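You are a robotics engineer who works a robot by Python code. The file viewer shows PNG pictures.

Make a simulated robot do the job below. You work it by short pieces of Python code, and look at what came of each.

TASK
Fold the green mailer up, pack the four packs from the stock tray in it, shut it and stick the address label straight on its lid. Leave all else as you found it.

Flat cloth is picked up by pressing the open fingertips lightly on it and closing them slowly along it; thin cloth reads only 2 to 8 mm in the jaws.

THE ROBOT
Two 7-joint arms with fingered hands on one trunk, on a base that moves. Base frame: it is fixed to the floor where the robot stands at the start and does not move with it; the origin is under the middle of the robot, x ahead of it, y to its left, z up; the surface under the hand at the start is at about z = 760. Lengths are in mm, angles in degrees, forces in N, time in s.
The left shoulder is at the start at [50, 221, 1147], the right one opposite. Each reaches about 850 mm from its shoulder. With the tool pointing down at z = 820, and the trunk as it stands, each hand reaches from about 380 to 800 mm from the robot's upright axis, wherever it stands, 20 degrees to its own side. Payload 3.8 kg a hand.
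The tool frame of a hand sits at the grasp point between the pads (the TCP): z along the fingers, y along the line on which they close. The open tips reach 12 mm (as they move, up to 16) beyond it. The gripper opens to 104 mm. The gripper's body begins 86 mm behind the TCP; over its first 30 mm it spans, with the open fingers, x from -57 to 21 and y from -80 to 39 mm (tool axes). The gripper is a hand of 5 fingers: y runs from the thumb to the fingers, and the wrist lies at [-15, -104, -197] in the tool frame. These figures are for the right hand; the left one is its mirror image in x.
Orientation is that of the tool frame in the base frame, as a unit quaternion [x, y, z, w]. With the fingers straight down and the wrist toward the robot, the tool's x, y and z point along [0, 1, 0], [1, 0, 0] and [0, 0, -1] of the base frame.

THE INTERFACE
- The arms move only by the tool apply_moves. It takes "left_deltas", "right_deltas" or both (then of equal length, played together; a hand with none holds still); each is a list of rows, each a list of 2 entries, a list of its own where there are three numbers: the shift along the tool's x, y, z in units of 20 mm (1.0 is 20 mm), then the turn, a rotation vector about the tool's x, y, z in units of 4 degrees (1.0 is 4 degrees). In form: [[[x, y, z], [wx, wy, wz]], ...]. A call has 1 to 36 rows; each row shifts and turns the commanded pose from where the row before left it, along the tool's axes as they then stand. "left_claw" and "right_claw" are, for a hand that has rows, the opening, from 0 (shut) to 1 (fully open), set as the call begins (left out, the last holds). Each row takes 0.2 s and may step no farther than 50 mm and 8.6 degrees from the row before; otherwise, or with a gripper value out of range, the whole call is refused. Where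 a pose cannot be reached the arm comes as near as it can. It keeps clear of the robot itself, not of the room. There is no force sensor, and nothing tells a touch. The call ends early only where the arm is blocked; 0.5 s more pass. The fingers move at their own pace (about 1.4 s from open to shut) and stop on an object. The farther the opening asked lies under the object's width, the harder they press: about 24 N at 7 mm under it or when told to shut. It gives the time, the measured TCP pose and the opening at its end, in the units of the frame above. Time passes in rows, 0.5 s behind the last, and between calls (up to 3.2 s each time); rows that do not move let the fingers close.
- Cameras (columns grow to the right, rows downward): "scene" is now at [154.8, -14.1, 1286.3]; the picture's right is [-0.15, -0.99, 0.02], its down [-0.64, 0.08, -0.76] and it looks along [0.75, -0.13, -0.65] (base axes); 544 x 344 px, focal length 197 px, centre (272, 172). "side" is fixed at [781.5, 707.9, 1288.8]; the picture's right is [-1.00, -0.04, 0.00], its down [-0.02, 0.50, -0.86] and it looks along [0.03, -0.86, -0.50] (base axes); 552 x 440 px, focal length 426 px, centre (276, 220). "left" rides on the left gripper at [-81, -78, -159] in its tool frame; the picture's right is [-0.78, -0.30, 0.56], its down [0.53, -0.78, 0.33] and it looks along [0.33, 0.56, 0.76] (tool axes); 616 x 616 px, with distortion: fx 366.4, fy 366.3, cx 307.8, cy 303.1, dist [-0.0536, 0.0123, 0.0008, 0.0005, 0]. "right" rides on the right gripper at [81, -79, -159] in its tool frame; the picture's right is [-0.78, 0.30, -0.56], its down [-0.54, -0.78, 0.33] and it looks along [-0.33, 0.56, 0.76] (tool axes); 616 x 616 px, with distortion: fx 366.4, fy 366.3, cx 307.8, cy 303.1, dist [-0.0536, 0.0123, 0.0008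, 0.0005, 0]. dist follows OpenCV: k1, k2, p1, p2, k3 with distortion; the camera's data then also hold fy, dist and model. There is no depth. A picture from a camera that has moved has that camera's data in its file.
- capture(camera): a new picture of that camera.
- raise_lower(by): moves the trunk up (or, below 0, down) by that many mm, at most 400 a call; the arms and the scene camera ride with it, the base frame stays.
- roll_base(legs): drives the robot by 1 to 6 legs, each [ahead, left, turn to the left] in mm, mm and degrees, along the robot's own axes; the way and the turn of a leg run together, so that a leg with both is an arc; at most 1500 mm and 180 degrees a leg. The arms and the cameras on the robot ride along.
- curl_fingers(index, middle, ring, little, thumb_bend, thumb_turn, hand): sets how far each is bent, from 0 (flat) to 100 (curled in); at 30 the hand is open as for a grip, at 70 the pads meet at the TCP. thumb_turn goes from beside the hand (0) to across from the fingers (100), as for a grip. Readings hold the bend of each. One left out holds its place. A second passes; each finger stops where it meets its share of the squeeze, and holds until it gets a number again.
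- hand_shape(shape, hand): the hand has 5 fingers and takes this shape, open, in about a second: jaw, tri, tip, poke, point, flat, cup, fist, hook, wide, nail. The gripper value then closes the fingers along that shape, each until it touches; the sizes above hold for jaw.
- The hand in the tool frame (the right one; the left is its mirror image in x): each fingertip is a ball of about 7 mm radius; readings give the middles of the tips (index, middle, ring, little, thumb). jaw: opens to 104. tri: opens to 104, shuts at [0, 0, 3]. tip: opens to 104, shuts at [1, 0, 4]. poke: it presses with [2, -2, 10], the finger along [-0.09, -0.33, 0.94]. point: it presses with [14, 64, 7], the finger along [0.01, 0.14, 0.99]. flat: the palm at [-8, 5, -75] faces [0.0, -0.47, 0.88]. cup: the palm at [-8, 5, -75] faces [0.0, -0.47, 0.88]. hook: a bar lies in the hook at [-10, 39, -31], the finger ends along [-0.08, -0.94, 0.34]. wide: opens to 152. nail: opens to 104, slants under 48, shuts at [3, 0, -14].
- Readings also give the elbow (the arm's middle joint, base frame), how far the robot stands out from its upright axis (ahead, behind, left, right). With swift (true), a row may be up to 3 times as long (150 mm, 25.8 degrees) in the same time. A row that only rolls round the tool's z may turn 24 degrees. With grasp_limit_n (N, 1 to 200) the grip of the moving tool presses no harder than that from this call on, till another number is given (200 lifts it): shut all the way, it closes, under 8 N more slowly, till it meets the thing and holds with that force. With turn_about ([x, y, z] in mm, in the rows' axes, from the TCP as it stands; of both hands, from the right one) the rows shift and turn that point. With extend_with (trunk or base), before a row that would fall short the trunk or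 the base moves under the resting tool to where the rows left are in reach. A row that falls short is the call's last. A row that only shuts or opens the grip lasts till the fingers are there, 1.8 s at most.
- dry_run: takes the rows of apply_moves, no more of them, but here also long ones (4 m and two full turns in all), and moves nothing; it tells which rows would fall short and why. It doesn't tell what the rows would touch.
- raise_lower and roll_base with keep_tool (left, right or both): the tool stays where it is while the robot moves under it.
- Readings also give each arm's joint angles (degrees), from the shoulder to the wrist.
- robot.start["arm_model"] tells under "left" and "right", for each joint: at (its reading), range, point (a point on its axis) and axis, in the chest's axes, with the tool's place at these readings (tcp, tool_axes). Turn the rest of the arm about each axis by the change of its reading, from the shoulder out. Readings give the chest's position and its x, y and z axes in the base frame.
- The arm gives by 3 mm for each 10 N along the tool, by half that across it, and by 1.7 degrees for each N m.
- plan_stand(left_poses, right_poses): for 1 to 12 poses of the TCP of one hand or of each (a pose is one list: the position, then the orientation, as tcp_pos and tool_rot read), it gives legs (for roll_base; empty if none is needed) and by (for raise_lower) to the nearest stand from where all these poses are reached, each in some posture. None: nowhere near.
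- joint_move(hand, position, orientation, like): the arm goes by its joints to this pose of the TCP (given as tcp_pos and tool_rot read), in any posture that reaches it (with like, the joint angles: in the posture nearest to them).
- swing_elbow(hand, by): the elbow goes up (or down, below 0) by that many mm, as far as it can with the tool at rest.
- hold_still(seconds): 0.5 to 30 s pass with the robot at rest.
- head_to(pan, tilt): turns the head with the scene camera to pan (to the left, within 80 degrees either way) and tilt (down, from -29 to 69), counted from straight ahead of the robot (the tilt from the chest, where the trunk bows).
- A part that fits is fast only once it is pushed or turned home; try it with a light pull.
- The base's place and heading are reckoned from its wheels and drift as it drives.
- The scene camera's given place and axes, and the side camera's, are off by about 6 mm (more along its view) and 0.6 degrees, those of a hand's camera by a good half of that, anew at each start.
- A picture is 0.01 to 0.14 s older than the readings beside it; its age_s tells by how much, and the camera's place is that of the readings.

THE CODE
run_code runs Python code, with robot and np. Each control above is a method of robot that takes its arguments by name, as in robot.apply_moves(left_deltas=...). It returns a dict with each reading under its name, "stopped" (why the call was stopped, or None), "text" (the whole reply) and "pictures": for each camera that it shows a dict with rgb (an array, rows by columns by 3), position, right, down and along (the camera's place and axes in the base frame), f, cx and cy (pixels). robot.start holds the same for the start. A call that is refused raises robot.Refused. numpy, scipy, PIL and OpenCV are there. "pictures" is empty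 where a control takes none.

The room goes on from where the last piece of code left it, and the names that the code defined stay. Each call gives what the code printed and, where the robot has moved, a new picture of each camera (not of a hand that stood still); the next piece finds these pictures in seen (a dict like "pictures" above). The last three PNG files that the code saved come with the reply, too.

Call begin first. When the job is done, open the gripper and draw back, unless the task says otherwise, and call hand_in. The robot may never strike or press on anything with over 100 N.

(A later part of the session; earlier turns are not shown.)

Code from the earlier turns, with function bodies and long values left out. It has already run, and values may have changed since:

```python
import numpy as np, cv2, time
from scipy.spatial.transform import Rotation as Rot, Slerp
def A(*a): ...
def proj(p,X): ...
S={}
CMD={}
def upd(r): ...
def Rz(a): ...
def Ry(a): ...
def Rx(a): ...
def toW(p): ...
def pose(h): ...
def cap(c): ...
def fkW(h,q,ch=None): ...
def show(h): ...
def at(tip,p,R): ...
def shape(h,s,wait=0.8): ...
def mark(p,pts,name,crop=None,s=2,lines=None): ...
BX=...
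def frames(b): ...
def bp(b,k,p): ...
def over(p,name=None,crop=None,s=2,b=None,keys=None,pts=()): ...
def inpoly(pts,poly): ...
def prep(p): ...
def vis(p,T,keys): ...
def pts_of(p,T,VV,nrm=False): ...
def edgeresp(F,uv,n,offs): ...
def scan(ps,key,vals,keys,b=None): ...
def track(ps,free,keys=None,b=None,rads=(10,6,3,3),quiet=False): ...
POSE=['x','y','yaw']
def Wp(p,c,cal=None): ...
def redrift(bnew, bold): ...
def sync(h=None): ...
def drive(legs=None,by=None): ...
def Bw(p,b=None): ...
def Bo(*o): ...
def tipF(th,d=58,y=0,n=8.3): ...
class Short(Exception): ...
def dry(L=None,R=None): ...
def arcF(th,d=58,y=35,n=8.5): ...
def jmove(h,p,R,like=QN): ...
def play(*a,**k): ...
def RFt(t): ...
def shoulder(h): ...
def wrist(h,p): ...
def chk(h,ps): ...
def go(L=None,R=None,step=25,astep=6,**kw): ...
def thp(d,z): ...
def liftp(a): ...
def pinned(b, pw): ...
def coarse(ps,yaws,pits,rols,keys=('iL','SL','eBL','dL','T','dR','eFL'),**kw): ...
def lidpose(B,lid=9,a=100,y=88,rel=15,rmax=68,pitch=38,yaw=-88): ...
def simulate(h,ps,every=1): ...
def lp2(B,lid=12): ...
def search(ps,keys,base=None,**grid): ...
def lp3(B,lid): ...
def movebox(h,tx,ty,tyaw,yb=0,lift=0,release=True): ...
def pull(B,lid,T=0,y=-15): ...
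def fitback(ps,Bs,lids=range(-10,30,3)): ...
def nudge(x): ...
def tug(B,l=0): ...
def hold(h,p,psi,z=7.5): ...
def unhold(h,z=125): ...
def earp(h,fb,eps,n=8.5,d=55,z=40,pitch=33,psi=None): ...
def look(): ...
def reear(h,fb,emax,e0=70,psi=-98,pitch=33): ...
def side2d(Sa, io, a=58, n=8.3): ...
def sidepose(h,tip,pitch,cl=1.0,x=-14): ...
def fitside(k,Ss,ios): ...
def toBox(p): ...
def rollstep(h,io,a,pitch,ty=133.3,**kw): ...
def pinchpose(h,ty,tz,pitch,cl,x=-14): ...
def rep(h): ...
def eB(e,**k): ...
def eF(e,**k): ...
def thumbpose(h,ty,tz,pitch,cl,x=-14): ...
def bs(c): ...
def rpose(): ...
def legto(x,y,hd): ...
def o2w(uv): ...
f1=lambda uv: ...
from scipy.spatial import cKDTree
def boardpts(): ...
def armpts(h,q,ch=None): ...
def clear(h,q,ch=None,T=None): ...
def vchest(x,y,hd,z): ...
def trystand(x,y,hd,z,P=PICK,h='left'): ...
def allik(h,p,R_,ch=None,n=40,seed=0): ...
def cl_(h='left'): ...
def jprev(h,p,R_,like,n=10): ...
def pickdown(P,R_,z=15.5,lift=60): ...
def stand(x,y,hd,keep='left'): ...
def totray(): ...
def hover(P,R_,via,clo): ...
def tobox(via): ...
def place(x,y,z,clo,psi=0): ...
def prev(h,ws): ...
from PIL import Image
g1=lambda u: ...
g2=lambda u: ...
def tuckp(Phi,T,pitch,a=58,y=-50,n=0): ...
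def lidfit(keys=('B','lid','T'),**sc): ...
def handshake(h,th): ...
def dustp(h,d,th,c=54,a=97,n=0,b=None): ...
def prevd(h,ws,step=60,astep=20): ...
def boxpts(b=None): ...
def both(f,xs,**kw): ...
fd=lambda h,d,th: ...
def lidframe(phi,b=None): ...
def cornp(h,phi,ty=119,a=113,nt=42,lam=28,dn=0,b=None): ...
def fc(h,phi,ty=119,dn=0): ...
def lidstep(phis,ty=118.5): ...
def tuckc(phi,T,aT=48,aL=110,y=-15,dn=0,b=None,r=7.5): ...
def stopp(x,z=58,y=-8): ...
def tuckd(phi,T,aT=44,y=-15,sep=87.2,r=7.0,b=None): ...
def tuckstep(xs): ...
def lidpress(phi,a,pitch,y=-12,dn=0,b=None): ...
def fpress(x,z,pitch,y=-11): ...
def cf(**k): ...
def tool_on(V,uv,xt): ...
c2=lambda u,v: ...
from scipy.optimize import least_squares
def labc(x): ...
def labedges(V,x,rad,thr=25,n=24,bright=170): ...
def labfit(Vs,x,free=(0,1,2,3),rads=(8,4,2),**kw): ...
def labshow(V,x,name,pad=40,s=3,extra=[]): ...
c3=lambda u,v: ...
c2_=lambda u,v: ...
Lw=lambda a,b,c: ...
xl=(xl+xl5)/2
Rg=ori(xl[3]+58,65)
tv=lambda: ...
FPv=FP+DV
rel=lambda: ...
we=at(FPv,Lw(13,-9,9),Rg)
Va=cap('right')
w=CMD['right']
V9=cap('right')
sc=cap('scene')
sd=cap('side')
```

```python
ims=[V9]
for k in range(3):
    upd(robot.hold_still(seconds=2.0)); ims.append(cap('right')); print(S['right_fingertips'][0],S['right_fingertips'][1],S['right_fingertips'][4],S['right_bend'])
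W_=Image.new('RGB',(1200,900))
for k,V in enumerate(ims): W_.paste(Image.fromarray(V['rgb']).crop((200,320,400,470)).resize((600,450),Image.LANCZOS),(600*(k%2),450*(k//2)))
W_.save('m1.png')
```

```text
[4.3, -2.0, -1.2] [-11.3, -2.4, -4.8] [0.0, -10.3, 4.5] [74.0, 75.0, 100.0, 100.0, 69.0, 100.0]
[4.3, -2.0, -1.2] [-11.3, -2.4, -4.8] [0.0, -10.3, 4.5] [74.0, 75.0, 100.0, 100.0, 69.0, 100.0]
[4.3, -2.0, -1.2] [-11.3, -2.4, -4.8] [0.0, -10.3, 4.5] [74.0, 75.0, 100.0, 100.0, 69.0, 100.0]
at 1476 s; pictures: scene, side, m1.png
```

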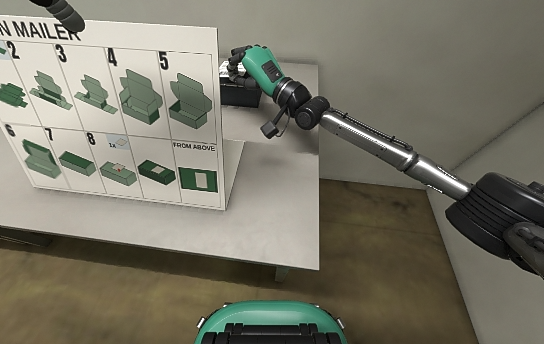

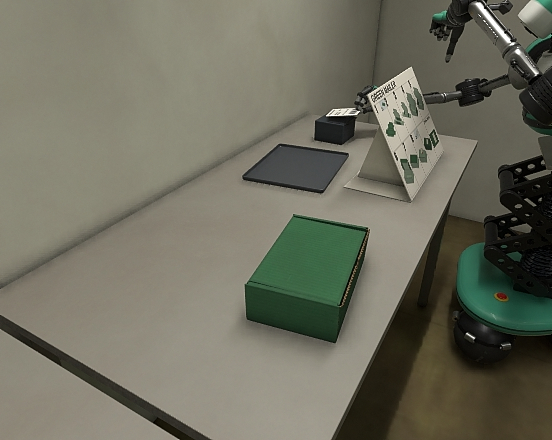

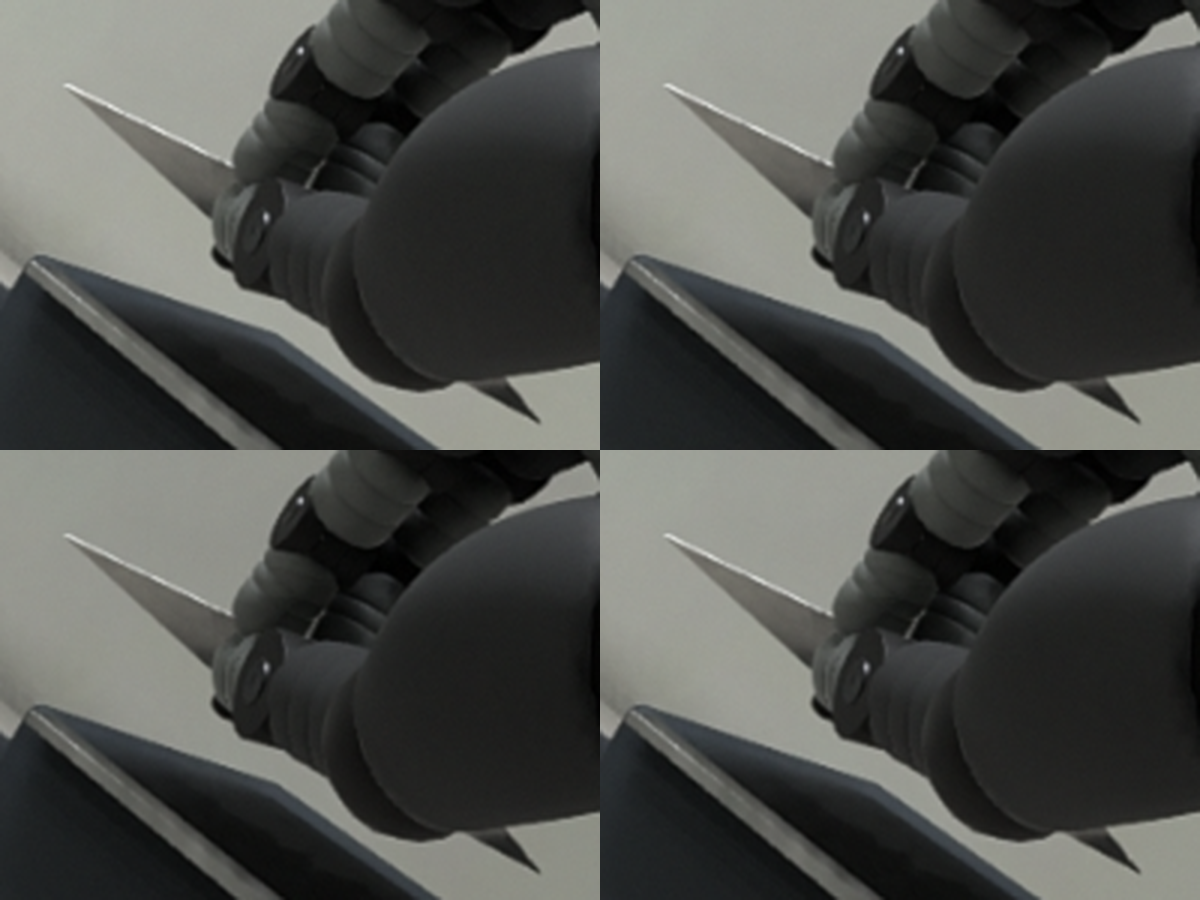

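```python
w=CMD['right']; Rg=w[1]
ws=[(A(150,-810,160),Rg),(A(130,-880,230),Rg),(A(60,-930,290),Rg)]
prev('right',ws)
go(R=ws,step=12); upd(robot.hold_still(seconds=0.5))
V10=cap('right'); sc=cap('scene'); lf=cap('left')
mark(V10,[],'m1.png',crop=(200,320,400,470),s=3); print(S['right_fingertips'],S['right_bend'])
```

```text
[ 150. -810.  160.] e 0 [ 75  32 -64  91  71   6  -9] el [ -193. -1241.   126.] (65, 'cam') (774, 'knuckle')
[ 130. -880.  230.] e 0 [ 80  46 -63 103  77   2  -3] el [ -216. -1304.   169.] (128, 'knuckle') (853, 'knuckle')
[  60. -930.  290.] e 0 [ 65  55 -38 121  70 -12   7] el [ -268. -1342.   153.] (154, 'knuckle') (904, 'knuckle')
right at [  61.6 -930.3  288.5] err [ 1.6 -0.3 -1.5] ang 0.2 w 0.0 q [ 66  56 -38 120  73 -11   4]
[[4.3, -2.0, -1.2], [-11.3, -3.5, -4.8], [-23.4, -9.0, -62.8], [-35.7, -8.7, -66.8], [0.0, -10.3, 4.5]] [74.0, 75.0, 100.0, 100.0, 69.0, 100.0]
at 1482 s; pictures: scene, right, side, m1.png
```

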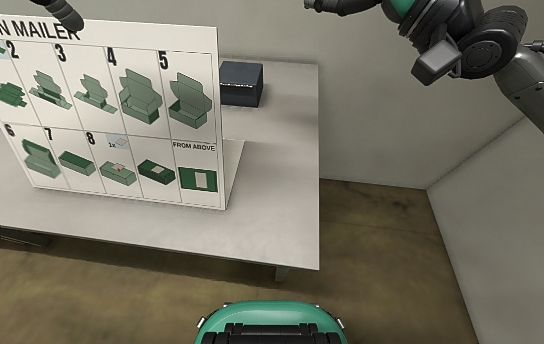

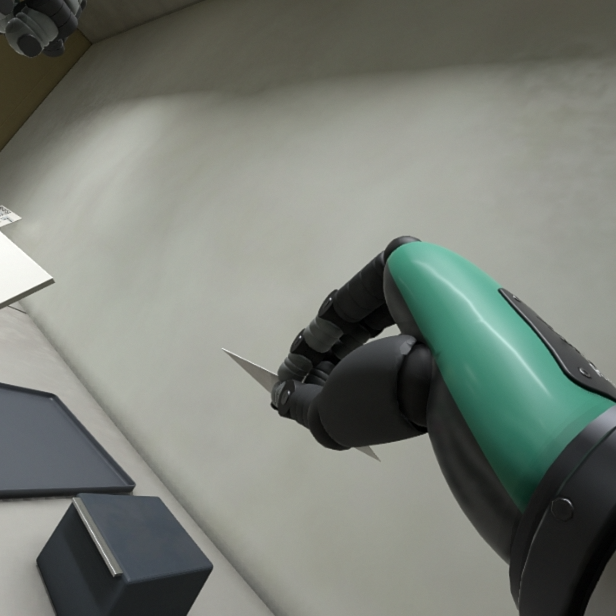

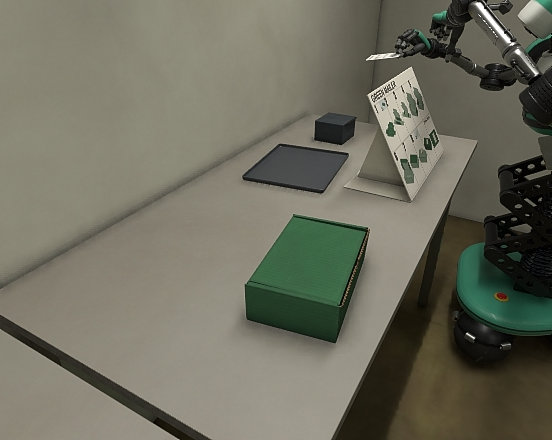

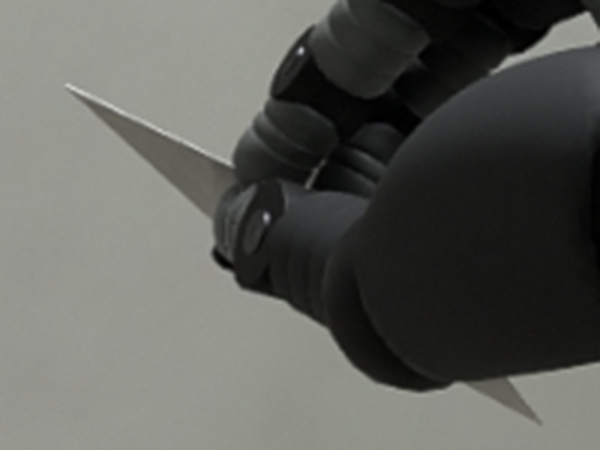

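```python
r=upd(robot.raise_lower(by=130)); sync(); print(r['stopped'],toW(S['chest position']),pose('left')[0],pose('right')[0],toW(S['right_elbow']))
print(np.round(fkW('right',A(S['right_joint angles']))[2]))
assert pose('right')[0][2]>380
print(legto(-500,60,rpose()[1]))
r=upd(robot.roll_base(legs=legto(-500,60,rpose()[1])[:1])); sync(); print(r['stopped'],rpose(),pose('left')[0],pose('right')[0])
ps=look(); mark(ps[1],[],'m1.png',crop=(200,320,400,470),s=3)
```

```text
None [-519.8 -897.8  409.5] [ -98.7 -760.1  462.4] [  61.9 -929.5  416. ] [ -296.6 -1297.8   259.4]
[[ -476. -1049.   405.]
 [ -474. -1118.   405.]
 [ -427. -1176.   359.]
 [ -294. -1299.   261.]
 [ -204. -1250.   300.]
 [  -63. -1115.   407.]
 [  -30. -1073.   418.]]
[[55.30906225810559, 954.1934923677195, 0.0], [0.0, 0.0, 0.0]]
None (array([-477.6,   66.9]), np.float64(0.5146404300698979)) [-51.7 193.3 465.5] [106.2  21.  418.2]
at 1490 s; pictures: scene, right, left, side, m1.png
```

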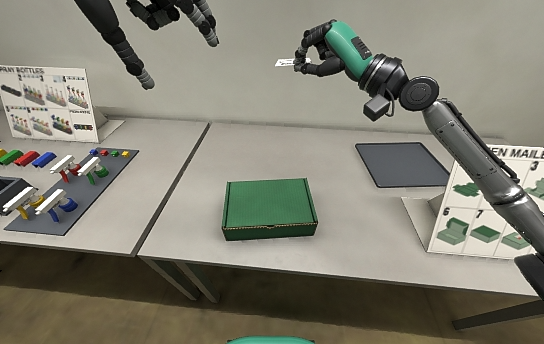

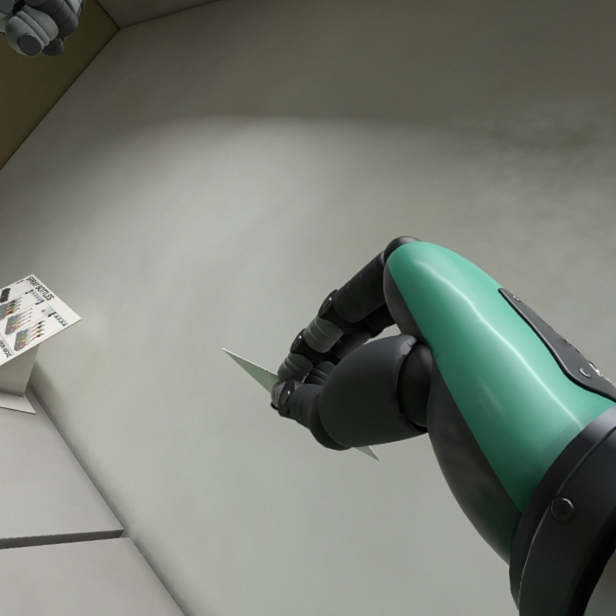

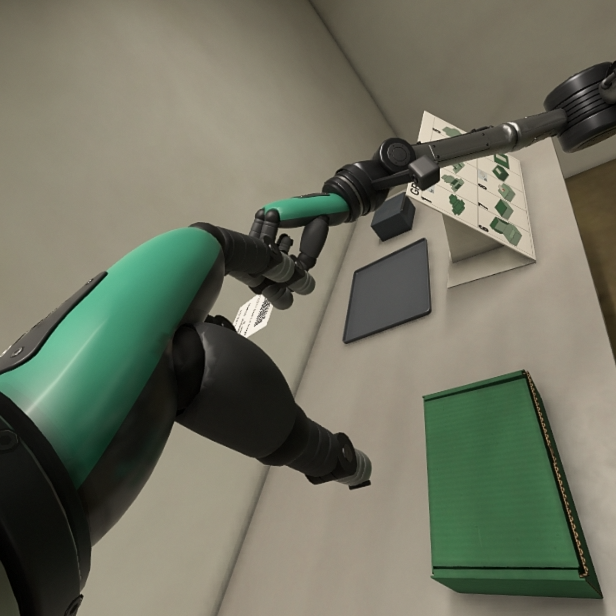

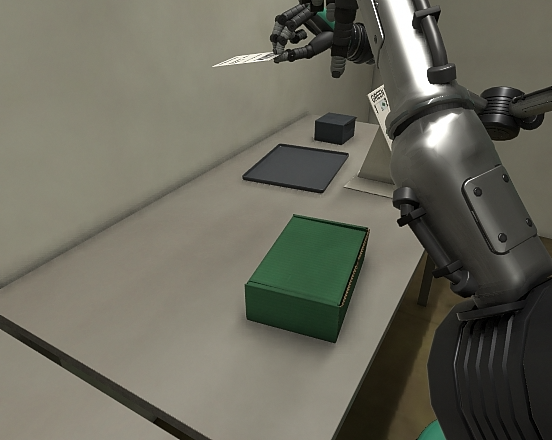

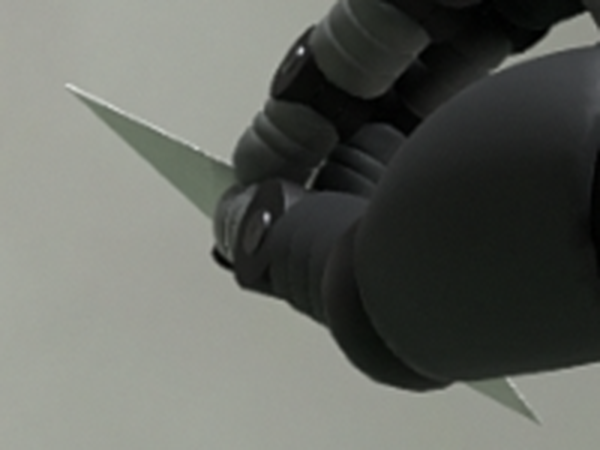

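```python
import cv2
b1=dict(BX); KC=['base','F','lid','SL','SR']
track([ps[3],ps[2]],POSE,KC,b=b1,rads=(12,8,5,3)); print({k:round(b1[k],1) for k in POSE},{k:round(BX[k],1) for k in POSE})
over(ps[3],'m1.png',(400,340,616,616),3,b1,KC)
X=toBox(boxpts()); print('box extent',X.min(0),X.max(0))
hx=(X[:,0].max()-X[:,0].min())/2; hy=(X[:,1].max()-X[:,1].min())/2
H=cv2.getPerspectiveTransform(np.float32([(461,202),(645,282),(595,675),(389,590)]),np.float32([(hx,-hy),(-hx,-hy),(-hx,hy),(hx,hy)]))
Lc=cv2.perspectiveTransform(np.float32([[(471,315),(605,372),(589,483),(451,425)]]),H)[0]; print(Lc,Lc.mean(0))
```

```text
{'x': 7.2, 'y': 80.9, 'yaw': 4.9}
{'x': 7.2, 'y': 80.9, 'yaw': 4.9} {'x': 11.1, 'y': 60.3, 'yaw': 3.0}
box extent [ -82.  -124.6    0.9] [ 80. 124.  80.]
[[ 56.7 -54.4]
 [-57.7 -54.7]
 [-56.9  17.3]
 [ 57.2  17.5]] [ -0.2 -18.6]
at 1490 s; pictures: m1.png
```

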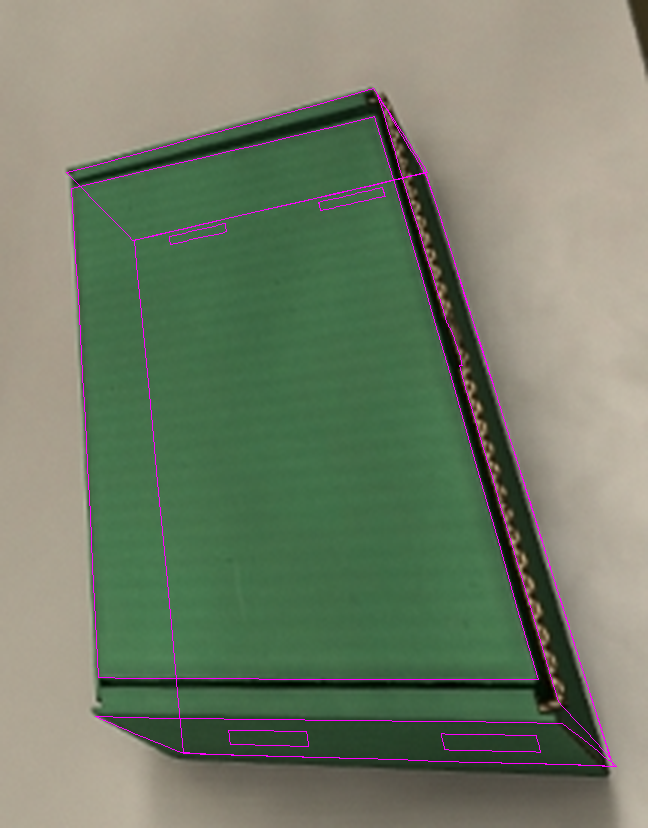

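```python
redrift(b1,BX); sync(); XT=cKDTree(boxpts()); print(rpose(),pose('right')[0])
Rp=Bo(58,65)
wr=at(FPv,Bw((-43,-27,200)),Rp)
wl=(Bw((30,150,260)),Bo(-70,25))
prev('right',[(A(60,-10,330),Rp),wr]); prev('left',[(A(-10,190,360),Bo(-70,25)),wl])
prev('right',[at(FPv,Bw((-43,-27,110)),Rp)])
```

```text
drift [-1.9 20.3  0. ] 1.8345717545850202
Traceback (most recent call last):
  File "code219", line 1, in <module>
    redrift(b1,BX); sync(); XT=cKDTree(boxpts()); print(rpose(),pose('right')[0])
                                       ~~~~~~^^
  File "code169", line 16, in boxpts
    for f in (1,0.75,0.5,0.25): P.append(bp(b,k,(*(c+(e-c)*f),0)))
                                         ~~^^^^^^^^^^^^^^^^^^^^^^
TypeError: 'numpy.ndarray' object is not callable
at 1490 s; pictures: none, as the robot has not moved
```

```python
import types,traceback
try: boxpts()
except Exception: traceback.print_exc()
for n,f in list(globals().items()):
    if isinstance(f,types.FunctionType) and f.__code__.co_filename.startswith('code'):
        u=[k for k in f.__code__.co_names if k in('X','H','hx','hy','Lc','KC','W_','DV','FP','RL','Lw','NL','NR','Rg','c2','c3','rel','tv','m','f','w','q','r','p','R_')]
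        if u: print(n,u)
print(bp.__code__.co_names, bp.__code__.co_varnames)
```

```text
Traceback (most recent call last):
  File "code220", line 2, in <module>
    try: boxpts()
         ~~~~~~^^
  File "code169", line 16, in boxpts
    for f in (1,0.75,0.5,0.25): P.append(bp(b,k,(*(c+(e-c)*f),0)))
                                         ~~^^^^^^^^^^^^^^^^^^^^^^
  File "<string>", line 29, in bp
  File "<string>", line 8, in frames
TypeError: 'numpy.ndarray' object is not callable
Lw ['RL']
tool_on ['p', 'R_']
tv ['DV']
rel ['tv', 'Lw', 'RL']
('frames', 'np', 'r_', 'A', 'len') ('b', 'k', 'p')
at 1490 s; pictures: none, as the robot has not moved
```

```python
import dis
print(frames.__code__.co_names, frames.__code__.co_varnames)
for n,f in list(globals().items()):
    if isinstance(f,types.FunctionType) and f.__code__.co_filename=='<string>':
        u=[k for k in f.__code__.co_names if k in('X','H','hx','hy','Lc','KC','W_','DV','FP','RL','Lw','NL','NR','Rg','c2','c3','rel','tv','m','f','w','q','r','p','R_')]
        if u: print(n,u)
ins=list(dis.get_instructions(frames))
print(' '.join(f"{i.opname.split('_')[-1][:4]}:{i.argrepr}" for i in ins if i.argrepr)[:3000])
import glob,os; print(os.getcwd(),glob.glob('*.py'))
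```

```text
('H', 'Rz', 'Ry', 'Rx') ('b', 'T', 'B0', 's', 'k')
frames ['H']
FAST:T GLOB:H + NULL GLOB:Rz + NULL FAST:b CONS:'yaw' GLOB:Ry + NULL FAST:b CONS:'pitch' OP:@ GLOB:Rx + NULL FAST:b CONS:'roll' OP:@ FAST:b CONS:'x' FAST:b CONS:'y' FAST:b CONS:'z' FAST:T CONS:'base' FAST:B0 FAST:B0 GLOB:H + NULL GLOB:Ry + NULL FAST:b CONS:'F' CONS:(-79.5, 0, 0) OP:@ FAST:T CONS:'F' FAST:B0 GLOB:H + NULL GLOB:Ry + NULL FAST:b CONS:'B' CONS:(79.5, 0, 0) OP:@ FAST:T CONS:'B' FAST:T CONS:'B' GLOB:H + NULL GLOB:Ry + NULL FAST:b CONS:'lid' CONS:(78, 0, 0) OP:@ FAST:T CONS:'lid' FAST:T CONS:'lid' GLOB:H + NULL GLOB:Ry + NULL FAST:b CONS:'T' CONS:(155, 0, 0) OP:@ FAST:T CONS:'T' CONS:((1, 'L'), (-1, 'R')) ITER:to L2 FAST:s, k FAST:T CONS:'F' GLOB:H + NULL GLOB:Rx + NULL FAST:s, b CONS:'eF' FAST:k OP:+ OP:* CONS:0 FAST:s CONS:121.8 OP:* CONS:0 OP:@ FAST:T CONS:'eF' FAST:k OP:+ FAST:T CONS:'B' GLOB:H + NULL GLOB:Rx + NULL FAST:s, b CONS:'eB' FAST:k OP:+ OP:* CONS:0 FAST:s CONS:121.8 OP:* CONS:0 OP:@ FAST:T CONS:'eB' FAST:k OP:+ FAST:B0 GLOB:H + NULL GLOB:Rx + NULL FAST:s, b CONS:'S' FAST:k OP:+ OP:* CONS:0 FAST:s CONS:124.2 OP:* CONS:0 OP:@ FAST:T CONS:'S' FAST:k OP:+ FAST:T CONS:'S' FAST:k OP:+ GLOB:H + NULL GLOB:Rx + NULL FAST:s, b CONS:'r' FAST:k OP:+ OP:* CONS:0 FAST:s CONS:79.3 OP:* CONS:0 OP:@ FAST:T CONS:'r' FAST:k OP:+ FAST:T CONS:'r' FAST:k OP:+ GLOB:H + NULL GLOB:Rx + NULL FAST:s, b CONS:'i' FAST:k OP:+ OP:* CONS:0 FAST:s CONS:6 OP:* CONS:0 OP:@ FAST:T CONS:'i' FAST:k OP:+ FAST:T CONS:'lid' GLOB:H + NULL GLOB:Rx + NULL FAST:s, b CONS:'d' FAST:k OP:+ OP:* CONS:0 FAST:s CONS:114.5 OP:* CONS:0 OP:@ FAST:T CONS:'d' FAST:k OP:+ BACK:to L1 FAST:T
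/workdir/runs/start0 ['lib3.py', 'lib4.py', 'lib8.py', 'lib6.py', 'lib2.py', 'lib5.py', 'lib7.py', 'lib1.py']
at 1490 s; pictures: none, as the robot has not moved
```

```python
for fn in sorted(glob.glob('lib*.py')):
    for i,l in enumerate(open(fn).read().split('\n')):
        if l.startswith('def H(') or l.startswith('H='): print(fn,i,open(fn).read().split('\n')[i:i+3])
def H(R,t):
    M=np.eye(4); M[:3,:3]=R; M[:3,3]=t; return M
XT=cKDTree(boxpts()); print(rpose(),pose('right')[0],pose('left')[0])
Rp=Bo(58,65)
wr=at(FPv,Bw((-43,-27,200)),Rp)
wl=(Bw((30,150,260)),Bo(-70,25))
prev('right',[(A(60,-10,330),Rp),wr]); prev('left',[(A(-10,190,360),Bo(-70,25)),wl])
prev('right',[at(FPv,Bw((-43,-27,110)),Rp)])
```

```text
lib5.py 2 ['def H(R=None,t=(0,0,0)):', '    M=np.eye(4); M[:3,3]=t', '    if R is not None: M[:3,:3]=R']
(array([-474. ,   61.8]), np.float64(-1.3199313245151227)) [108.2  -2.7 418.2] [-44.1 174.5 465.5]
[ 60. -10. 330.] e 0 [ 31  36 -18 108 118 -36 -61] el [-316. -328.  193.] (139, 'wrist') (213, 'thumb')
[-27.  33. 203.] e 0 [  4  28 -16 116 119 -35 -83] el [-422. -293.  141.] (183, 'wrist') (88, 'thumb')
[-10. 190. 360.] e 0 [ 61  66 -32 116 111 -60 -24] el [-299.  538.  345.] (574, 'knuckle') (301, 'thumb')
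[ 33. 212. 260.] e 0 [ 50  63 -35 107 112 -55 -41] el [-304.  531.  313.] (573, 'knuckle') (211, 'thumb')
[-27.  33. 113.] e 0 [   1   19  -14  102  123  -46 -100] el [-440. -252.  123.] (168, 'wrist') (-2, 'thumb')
at 1490 s; pictures: none, as the robot has not moved
```

```python
def H(R=None,t=(0,0,0)):
    M=np.eye(4); M[:3,3]=t
    if R is not None: M[:3,:3]=R
    return M
go(R=[(A(60,-10,330),Rp),wr],L=[(A(-10,210,400),Bo(-70,25)),(wl[0]+A(0,10,20),wl[1])],step=15); upd(robot.hold_still(seconds=0.5))
ps=look(); print(S['right_fingertips'])
```

```text
left at [ 33.5 221.  279.1] err [ 0.4 -0.6 -0.9] ang 0.3 w 90.6 q [ 51  64 -33 106 113 -58 -41]
right at [-26.9  31.8 202.3] err [-0.1 -1.6 -0.6] ang 0.3 w 0.0 q [  4  27 -15 116 119 -37 -84]
[[4.3, -2.0, -1.2], [-11.3, -3.5, -4.8], [-23.4, -9.0, -62.8], [-35.7, -8.7, -66.8], [0.0, -10.3, 4.5]]
at 1494 s; pictures: scene, right, left, side
```

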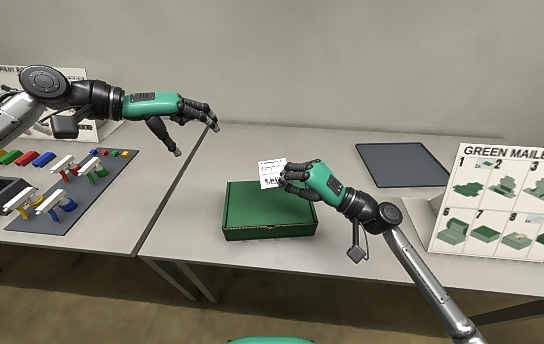

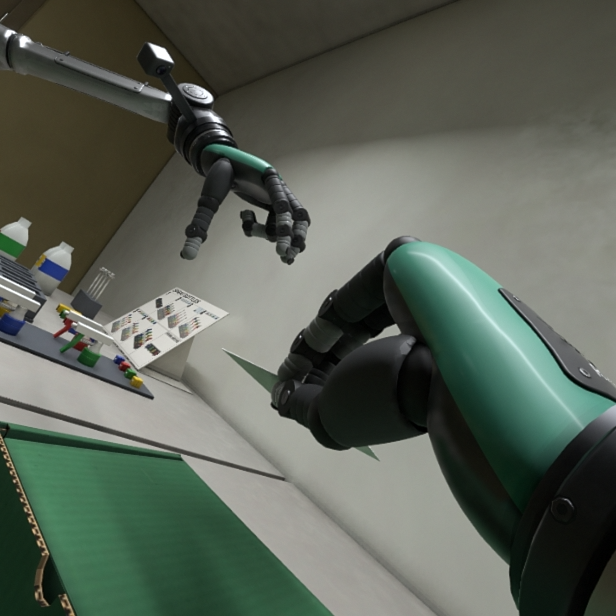

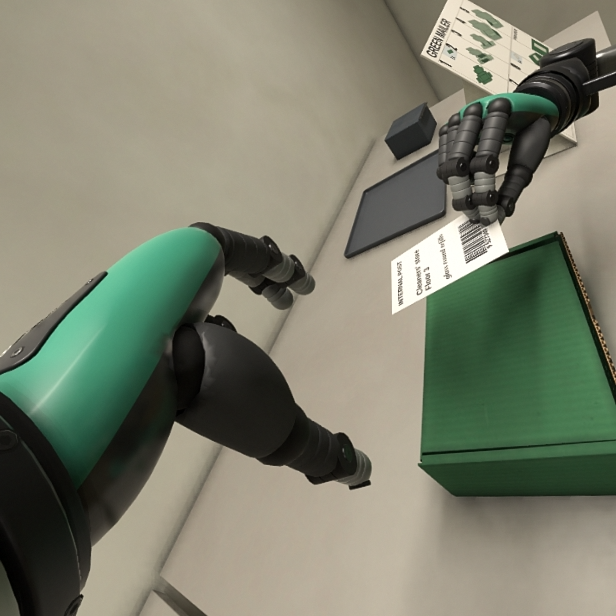

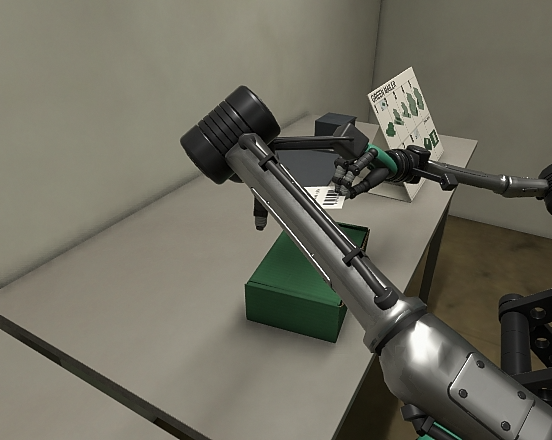

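```python
def labcorn(obs,x0,free=(0,1,2,3,4,5)):
    x=A(x0).astype(float).copy(); free=list(free)
    def res(z):
        y=x.copy(); y[free]=z; C=labc(y); return np.concatenate([proj(V,C[k])-A(uv) for V,k,uv in obs])
    s=least_squares(res,x[free]); x[free]=s.x; print('corn',np.round(x,1),np.round(s.fun,1)); return x
x0=[*Bw((0,-19,185)),3,10,-8,114.3,76.2]
xh=labcorn([(ps[3],0,(392,314)),(ps[3],1,(391,262)),(ps[3],3,(509,250)),(ps[2],0,(258,162)),(ps[2],1,(286,158)),(ps[2],3,(262,189)),(ps[1],3,(221.5,348)),(ps[1],1,(380,461.5))],x0)
xh1=labfit([ps[3],ps[2]],xh,free=range(6),rads=(3,2),thr=15)
xh2=labfit([ps[3]],xh,free=range(6),rads=(3,2),thr=15)
labshow(ps[3],xh1,'m1.png',s=6,pad=25); labshow(ps[1],xh1,'m2.png',s=5,pad=20)
b1=dict(BX); track([ps[3]],POSE,KC,b=b1,rads=(6,4,3)); b2=dict(BX); track([ps[2]],POSE,KC,b=b2,rads=(4,3,2)); b3=dict(BX); track([ps[1]],POSE,KC,b=b3,rads=(8,5,3))
over(ps[3],'m3.png',(400,200,616,520),3,b1,KC)
```

```text
corn [ 18.8  44.8 185.5   6.2   9.5  -3.8 114.3  76.2] [-0.1  0.5  0.1 -0.7  0.4 -0.7 -1.  -0.5 -1.9 -0.3 -1.5 -0.7 -0.1  0.3  0.5  0.6]
lab [ 19.8  43.6 184.4   5.7   9.   -4.4 114.3  76.2] n [77, 68] med 0.12
lab [ 19.7  44.1 184.8   5.5   9.2  -4.4 114.3  76.2] n [77] med 0.03
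{'x': 9.8, 'y': 61.7, 'yaw': 3.3}
{'x': 4.6, 'y': 57.9, 'yaw': 2.4}
{'x': 9.9, 'y': 62.7, 'yaw': 2.5}
at 1494 s; pictures: m1.png, m2.png, m3.png
```

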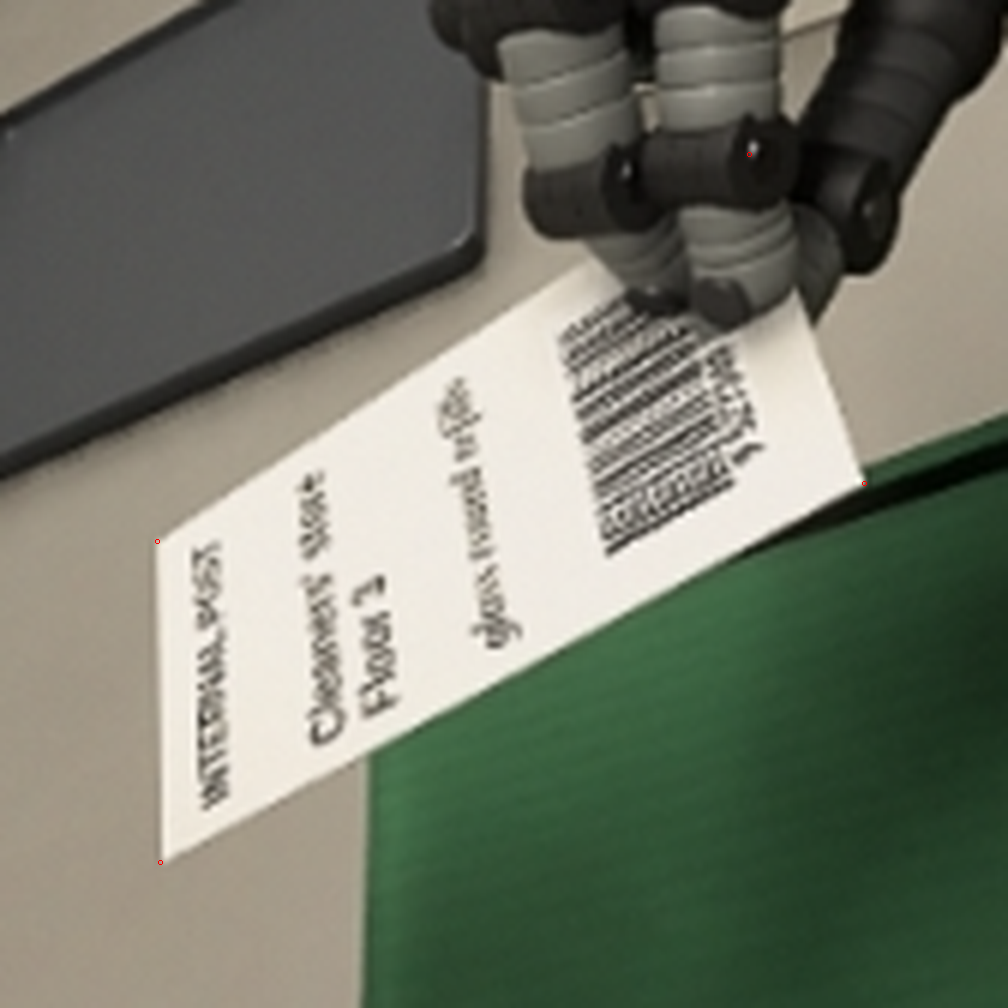

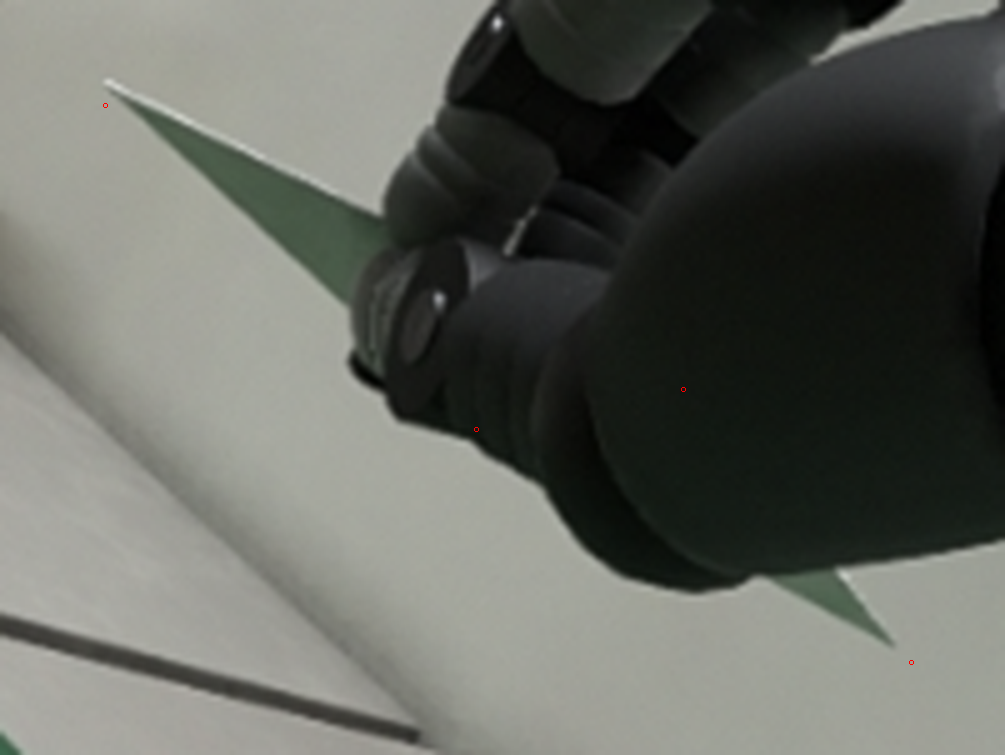

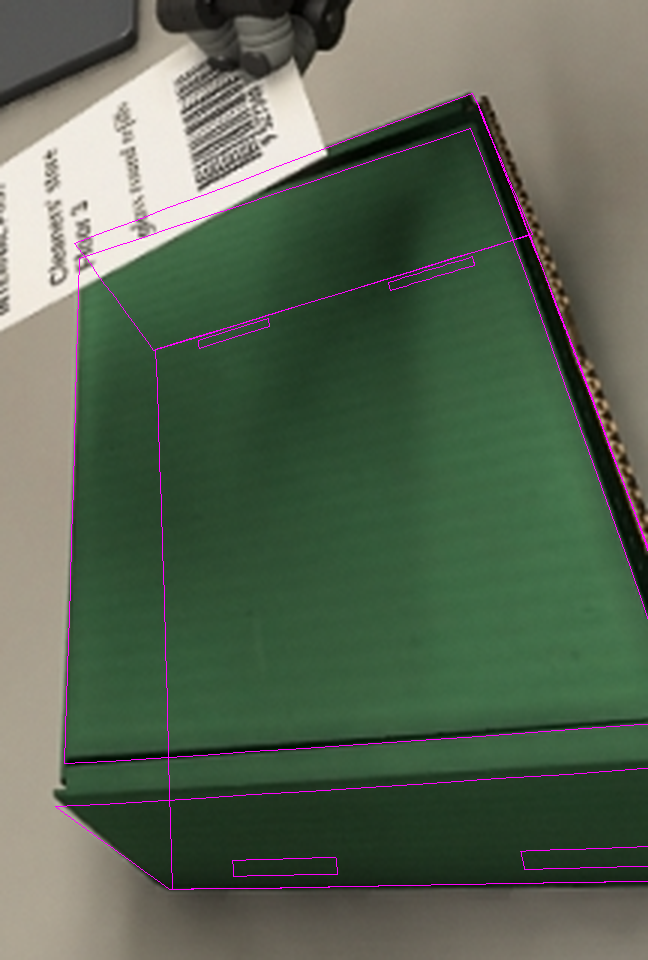

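```python
BX['x']=10.0; BX['y']=61.5; BX['yaw']=3.0
labR=lambda x: Rz(x[3])@Ry(x[4])@Rx(x[5])
def inhand(x):
    p,R_=pose('right'); return R_.T@(A(x[:3])-p), R_.T@labR(x)
LH=inhand(xh1); print(LH)
def handfor(h,tilt=15,dx=0,dy=0,dyaw=0,roll=0):
    Rl=Rz(BX['yaw']+dyaw)@Ry(tilt)@Rx(roll); far=Bw((57+dx,-18.6+dy,79.5+h)); c=far-Rl@A(57.15,0,0)
    Rh=Rl@LH[1].T; return (c-Rh@LH[0],Rh)
def labnow():
    p,R_=pose('right'); c=p+R_@LH[0]; e=Rot.from_matrix(R_@LH[1]).as_euler('ZYX',degrees=True); return A([*c,*e,114.3,76.2])
w0=handfor(0)
for n,t,rad in [('tip',(2,-13,5),7),('IP',(0,-23,-15),9),('MCP',(0,-35,-45),13),('meta',(0,-37,-70),20),('wrist',(-15,-104,-197),50),('cam',(81,-79,-159),25),('ringDIP',(-25,-11,-44),8)]:
    print(n,toBox(w0[0]+w0[1]@A(t)),rad)
prev('right',[handfor(20),w0])
go(R=[handfor(50),handfor(20)],step=10,astep=2); upd(robot.hold_still(seconds=0.5))
shape('left','poke',1.0)
ps=look()
```

```text
(array([-35.1,  -2.6,  37.4]), array([[-0.8,  0.6, -0.1],
       [ 0.1,  0.3,  1. ],
       [ 0.6,  0.8, -0.3]]))
tip [-47.4 -25.2 103.1] 7
IP [-58.8 -44.5 102.1] 9
MCP [-77.3 -70.9 103.7] 13
meta [-90.  -90.8 112.3] 20
wrist [-161.7 -215.7  102.6] 50
cam [-212.6 -124.4  121.6] 25
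ringDIP [-48.5 -77.9 121.7] 8
[-32.  33. 137.] e 0 [ -3  21 -14 109 122 -38 -92] el [-456. -258.  128.] (182, 'wrist') (22, 'thumb')
[-32.  33. 117.] e 0 [ -3  19 -14 106 123 -41 -95] el [-458. -249.  125.] (178, 'wrist') (2, 'thumb')
right at [-32.4  31.6 137.5] err [-0.1 -1.1  0.9] ang 0.2 w 0.0 q [ -3  20 -14 109 121 -39 -91]
left poke [[-2.0, -0.8, 3.4], [8.6, -2.9, -46.2], [24.3, -7.2, -54.7], [37.8, -9.4, -61.3], [-5.9, -2.5, -40.3]]
at 1499 s; pictures: scene, right, left, side
```

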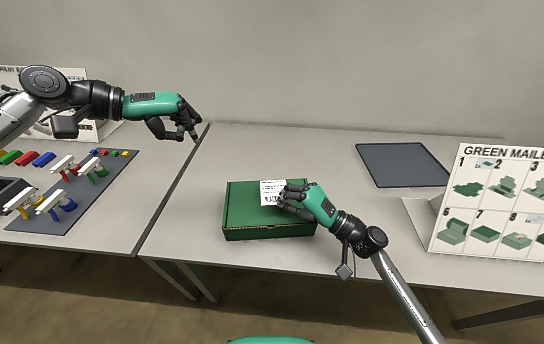

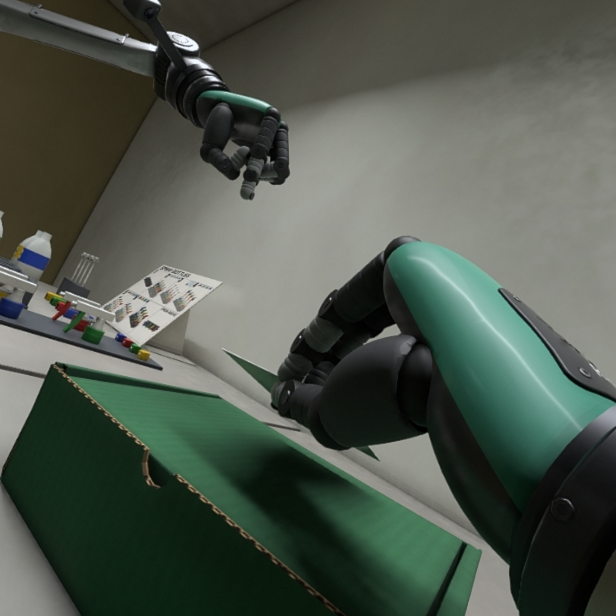

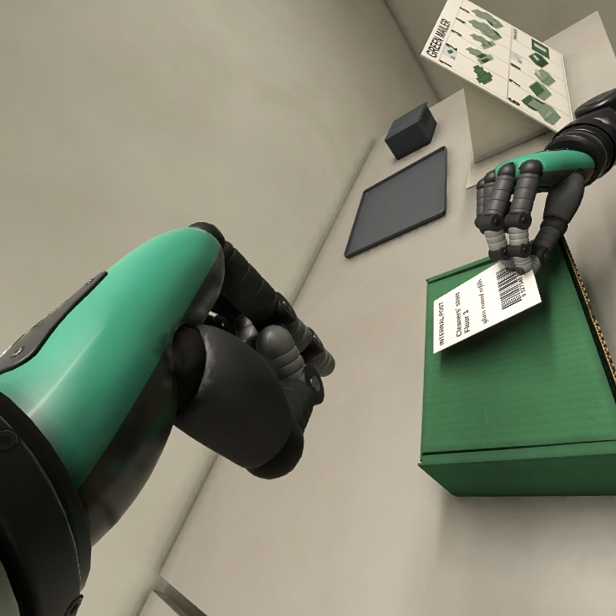

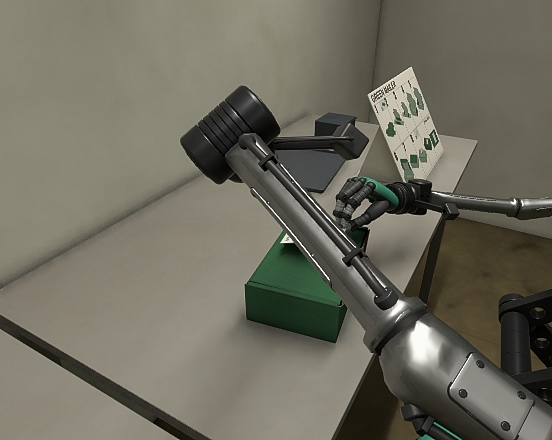

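```python
TP=A(-2,-1,3.4); Rl_=Bo(-75,25)
lw=lambda x,y,z,R_=None: at(TP,Bw((x,y,z)),Rl_ if R_ is None else R_)
prev('left',[lw(45,60,200),lw(46,-5,140),lw(46,-15,88)])
go(L=[lw(45,60,210),lw(46,5,145)],R=[handfor(20,12)],step=15); upd(robot.hold_still(seconds=0.5))
ps=look()
xn=labnow(); xa=labfit([ps[3]],xn,free=range(6),rads=(8,4,2),thr=15); print('pred',np.round(xn,1))
b1=dict(BX); track([ps[3]],POSE,KC,b=b1,rads=(6,4,3))
labshow(ps[3],xa,'m1.png',s=4,pad=60); over(ps[3],'m2.png',(250,200,616,616),2.4,b1,KC)
```

```text
[ 54. 125. 204.] e 0 [ 53  48 -44 100 101 -53 -42] el [-256.  478.  273.] (482, 'knuckle') (137, 'thumb')
[ 58.  60. 144.] e 0 [ 52  38 -51  95  93 -46 -42] el [-239.  438.  245.] (419, 'knuckle') (80, 'thumb')
[58. 50. 92.] e 0 [ 48  35 -52  90  93 -43 -48] el [-244.  424.  226.] (410, 'knuckle') (28, 'thumb')
left at [ 59.6  70.2 147.4] err [ 2.1  0.2 -1.1] ang 0.2 w 0.0 q [ 52  40 -50  95  94 -47 -42]
right at [-33.3  32.6 133.9] err [0.9 0.  2.6] ang 0.2 w 0.0 q [ -3  18 -12 108 122 -42 -96]
lab [ 11.4  40.5 113.5   3.4  12.   -0.3 114.3  76.2] n [71] med 0.18
pred [ 11.1  44.5 114.3   3.1  11.8   0.1 114.3  76.2]
{'x': 9.3, 'y': 57.6, 'yaw': 2.9}
at 1503 s; pictures: scene, right, left, side, m1.png, m2.png
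```

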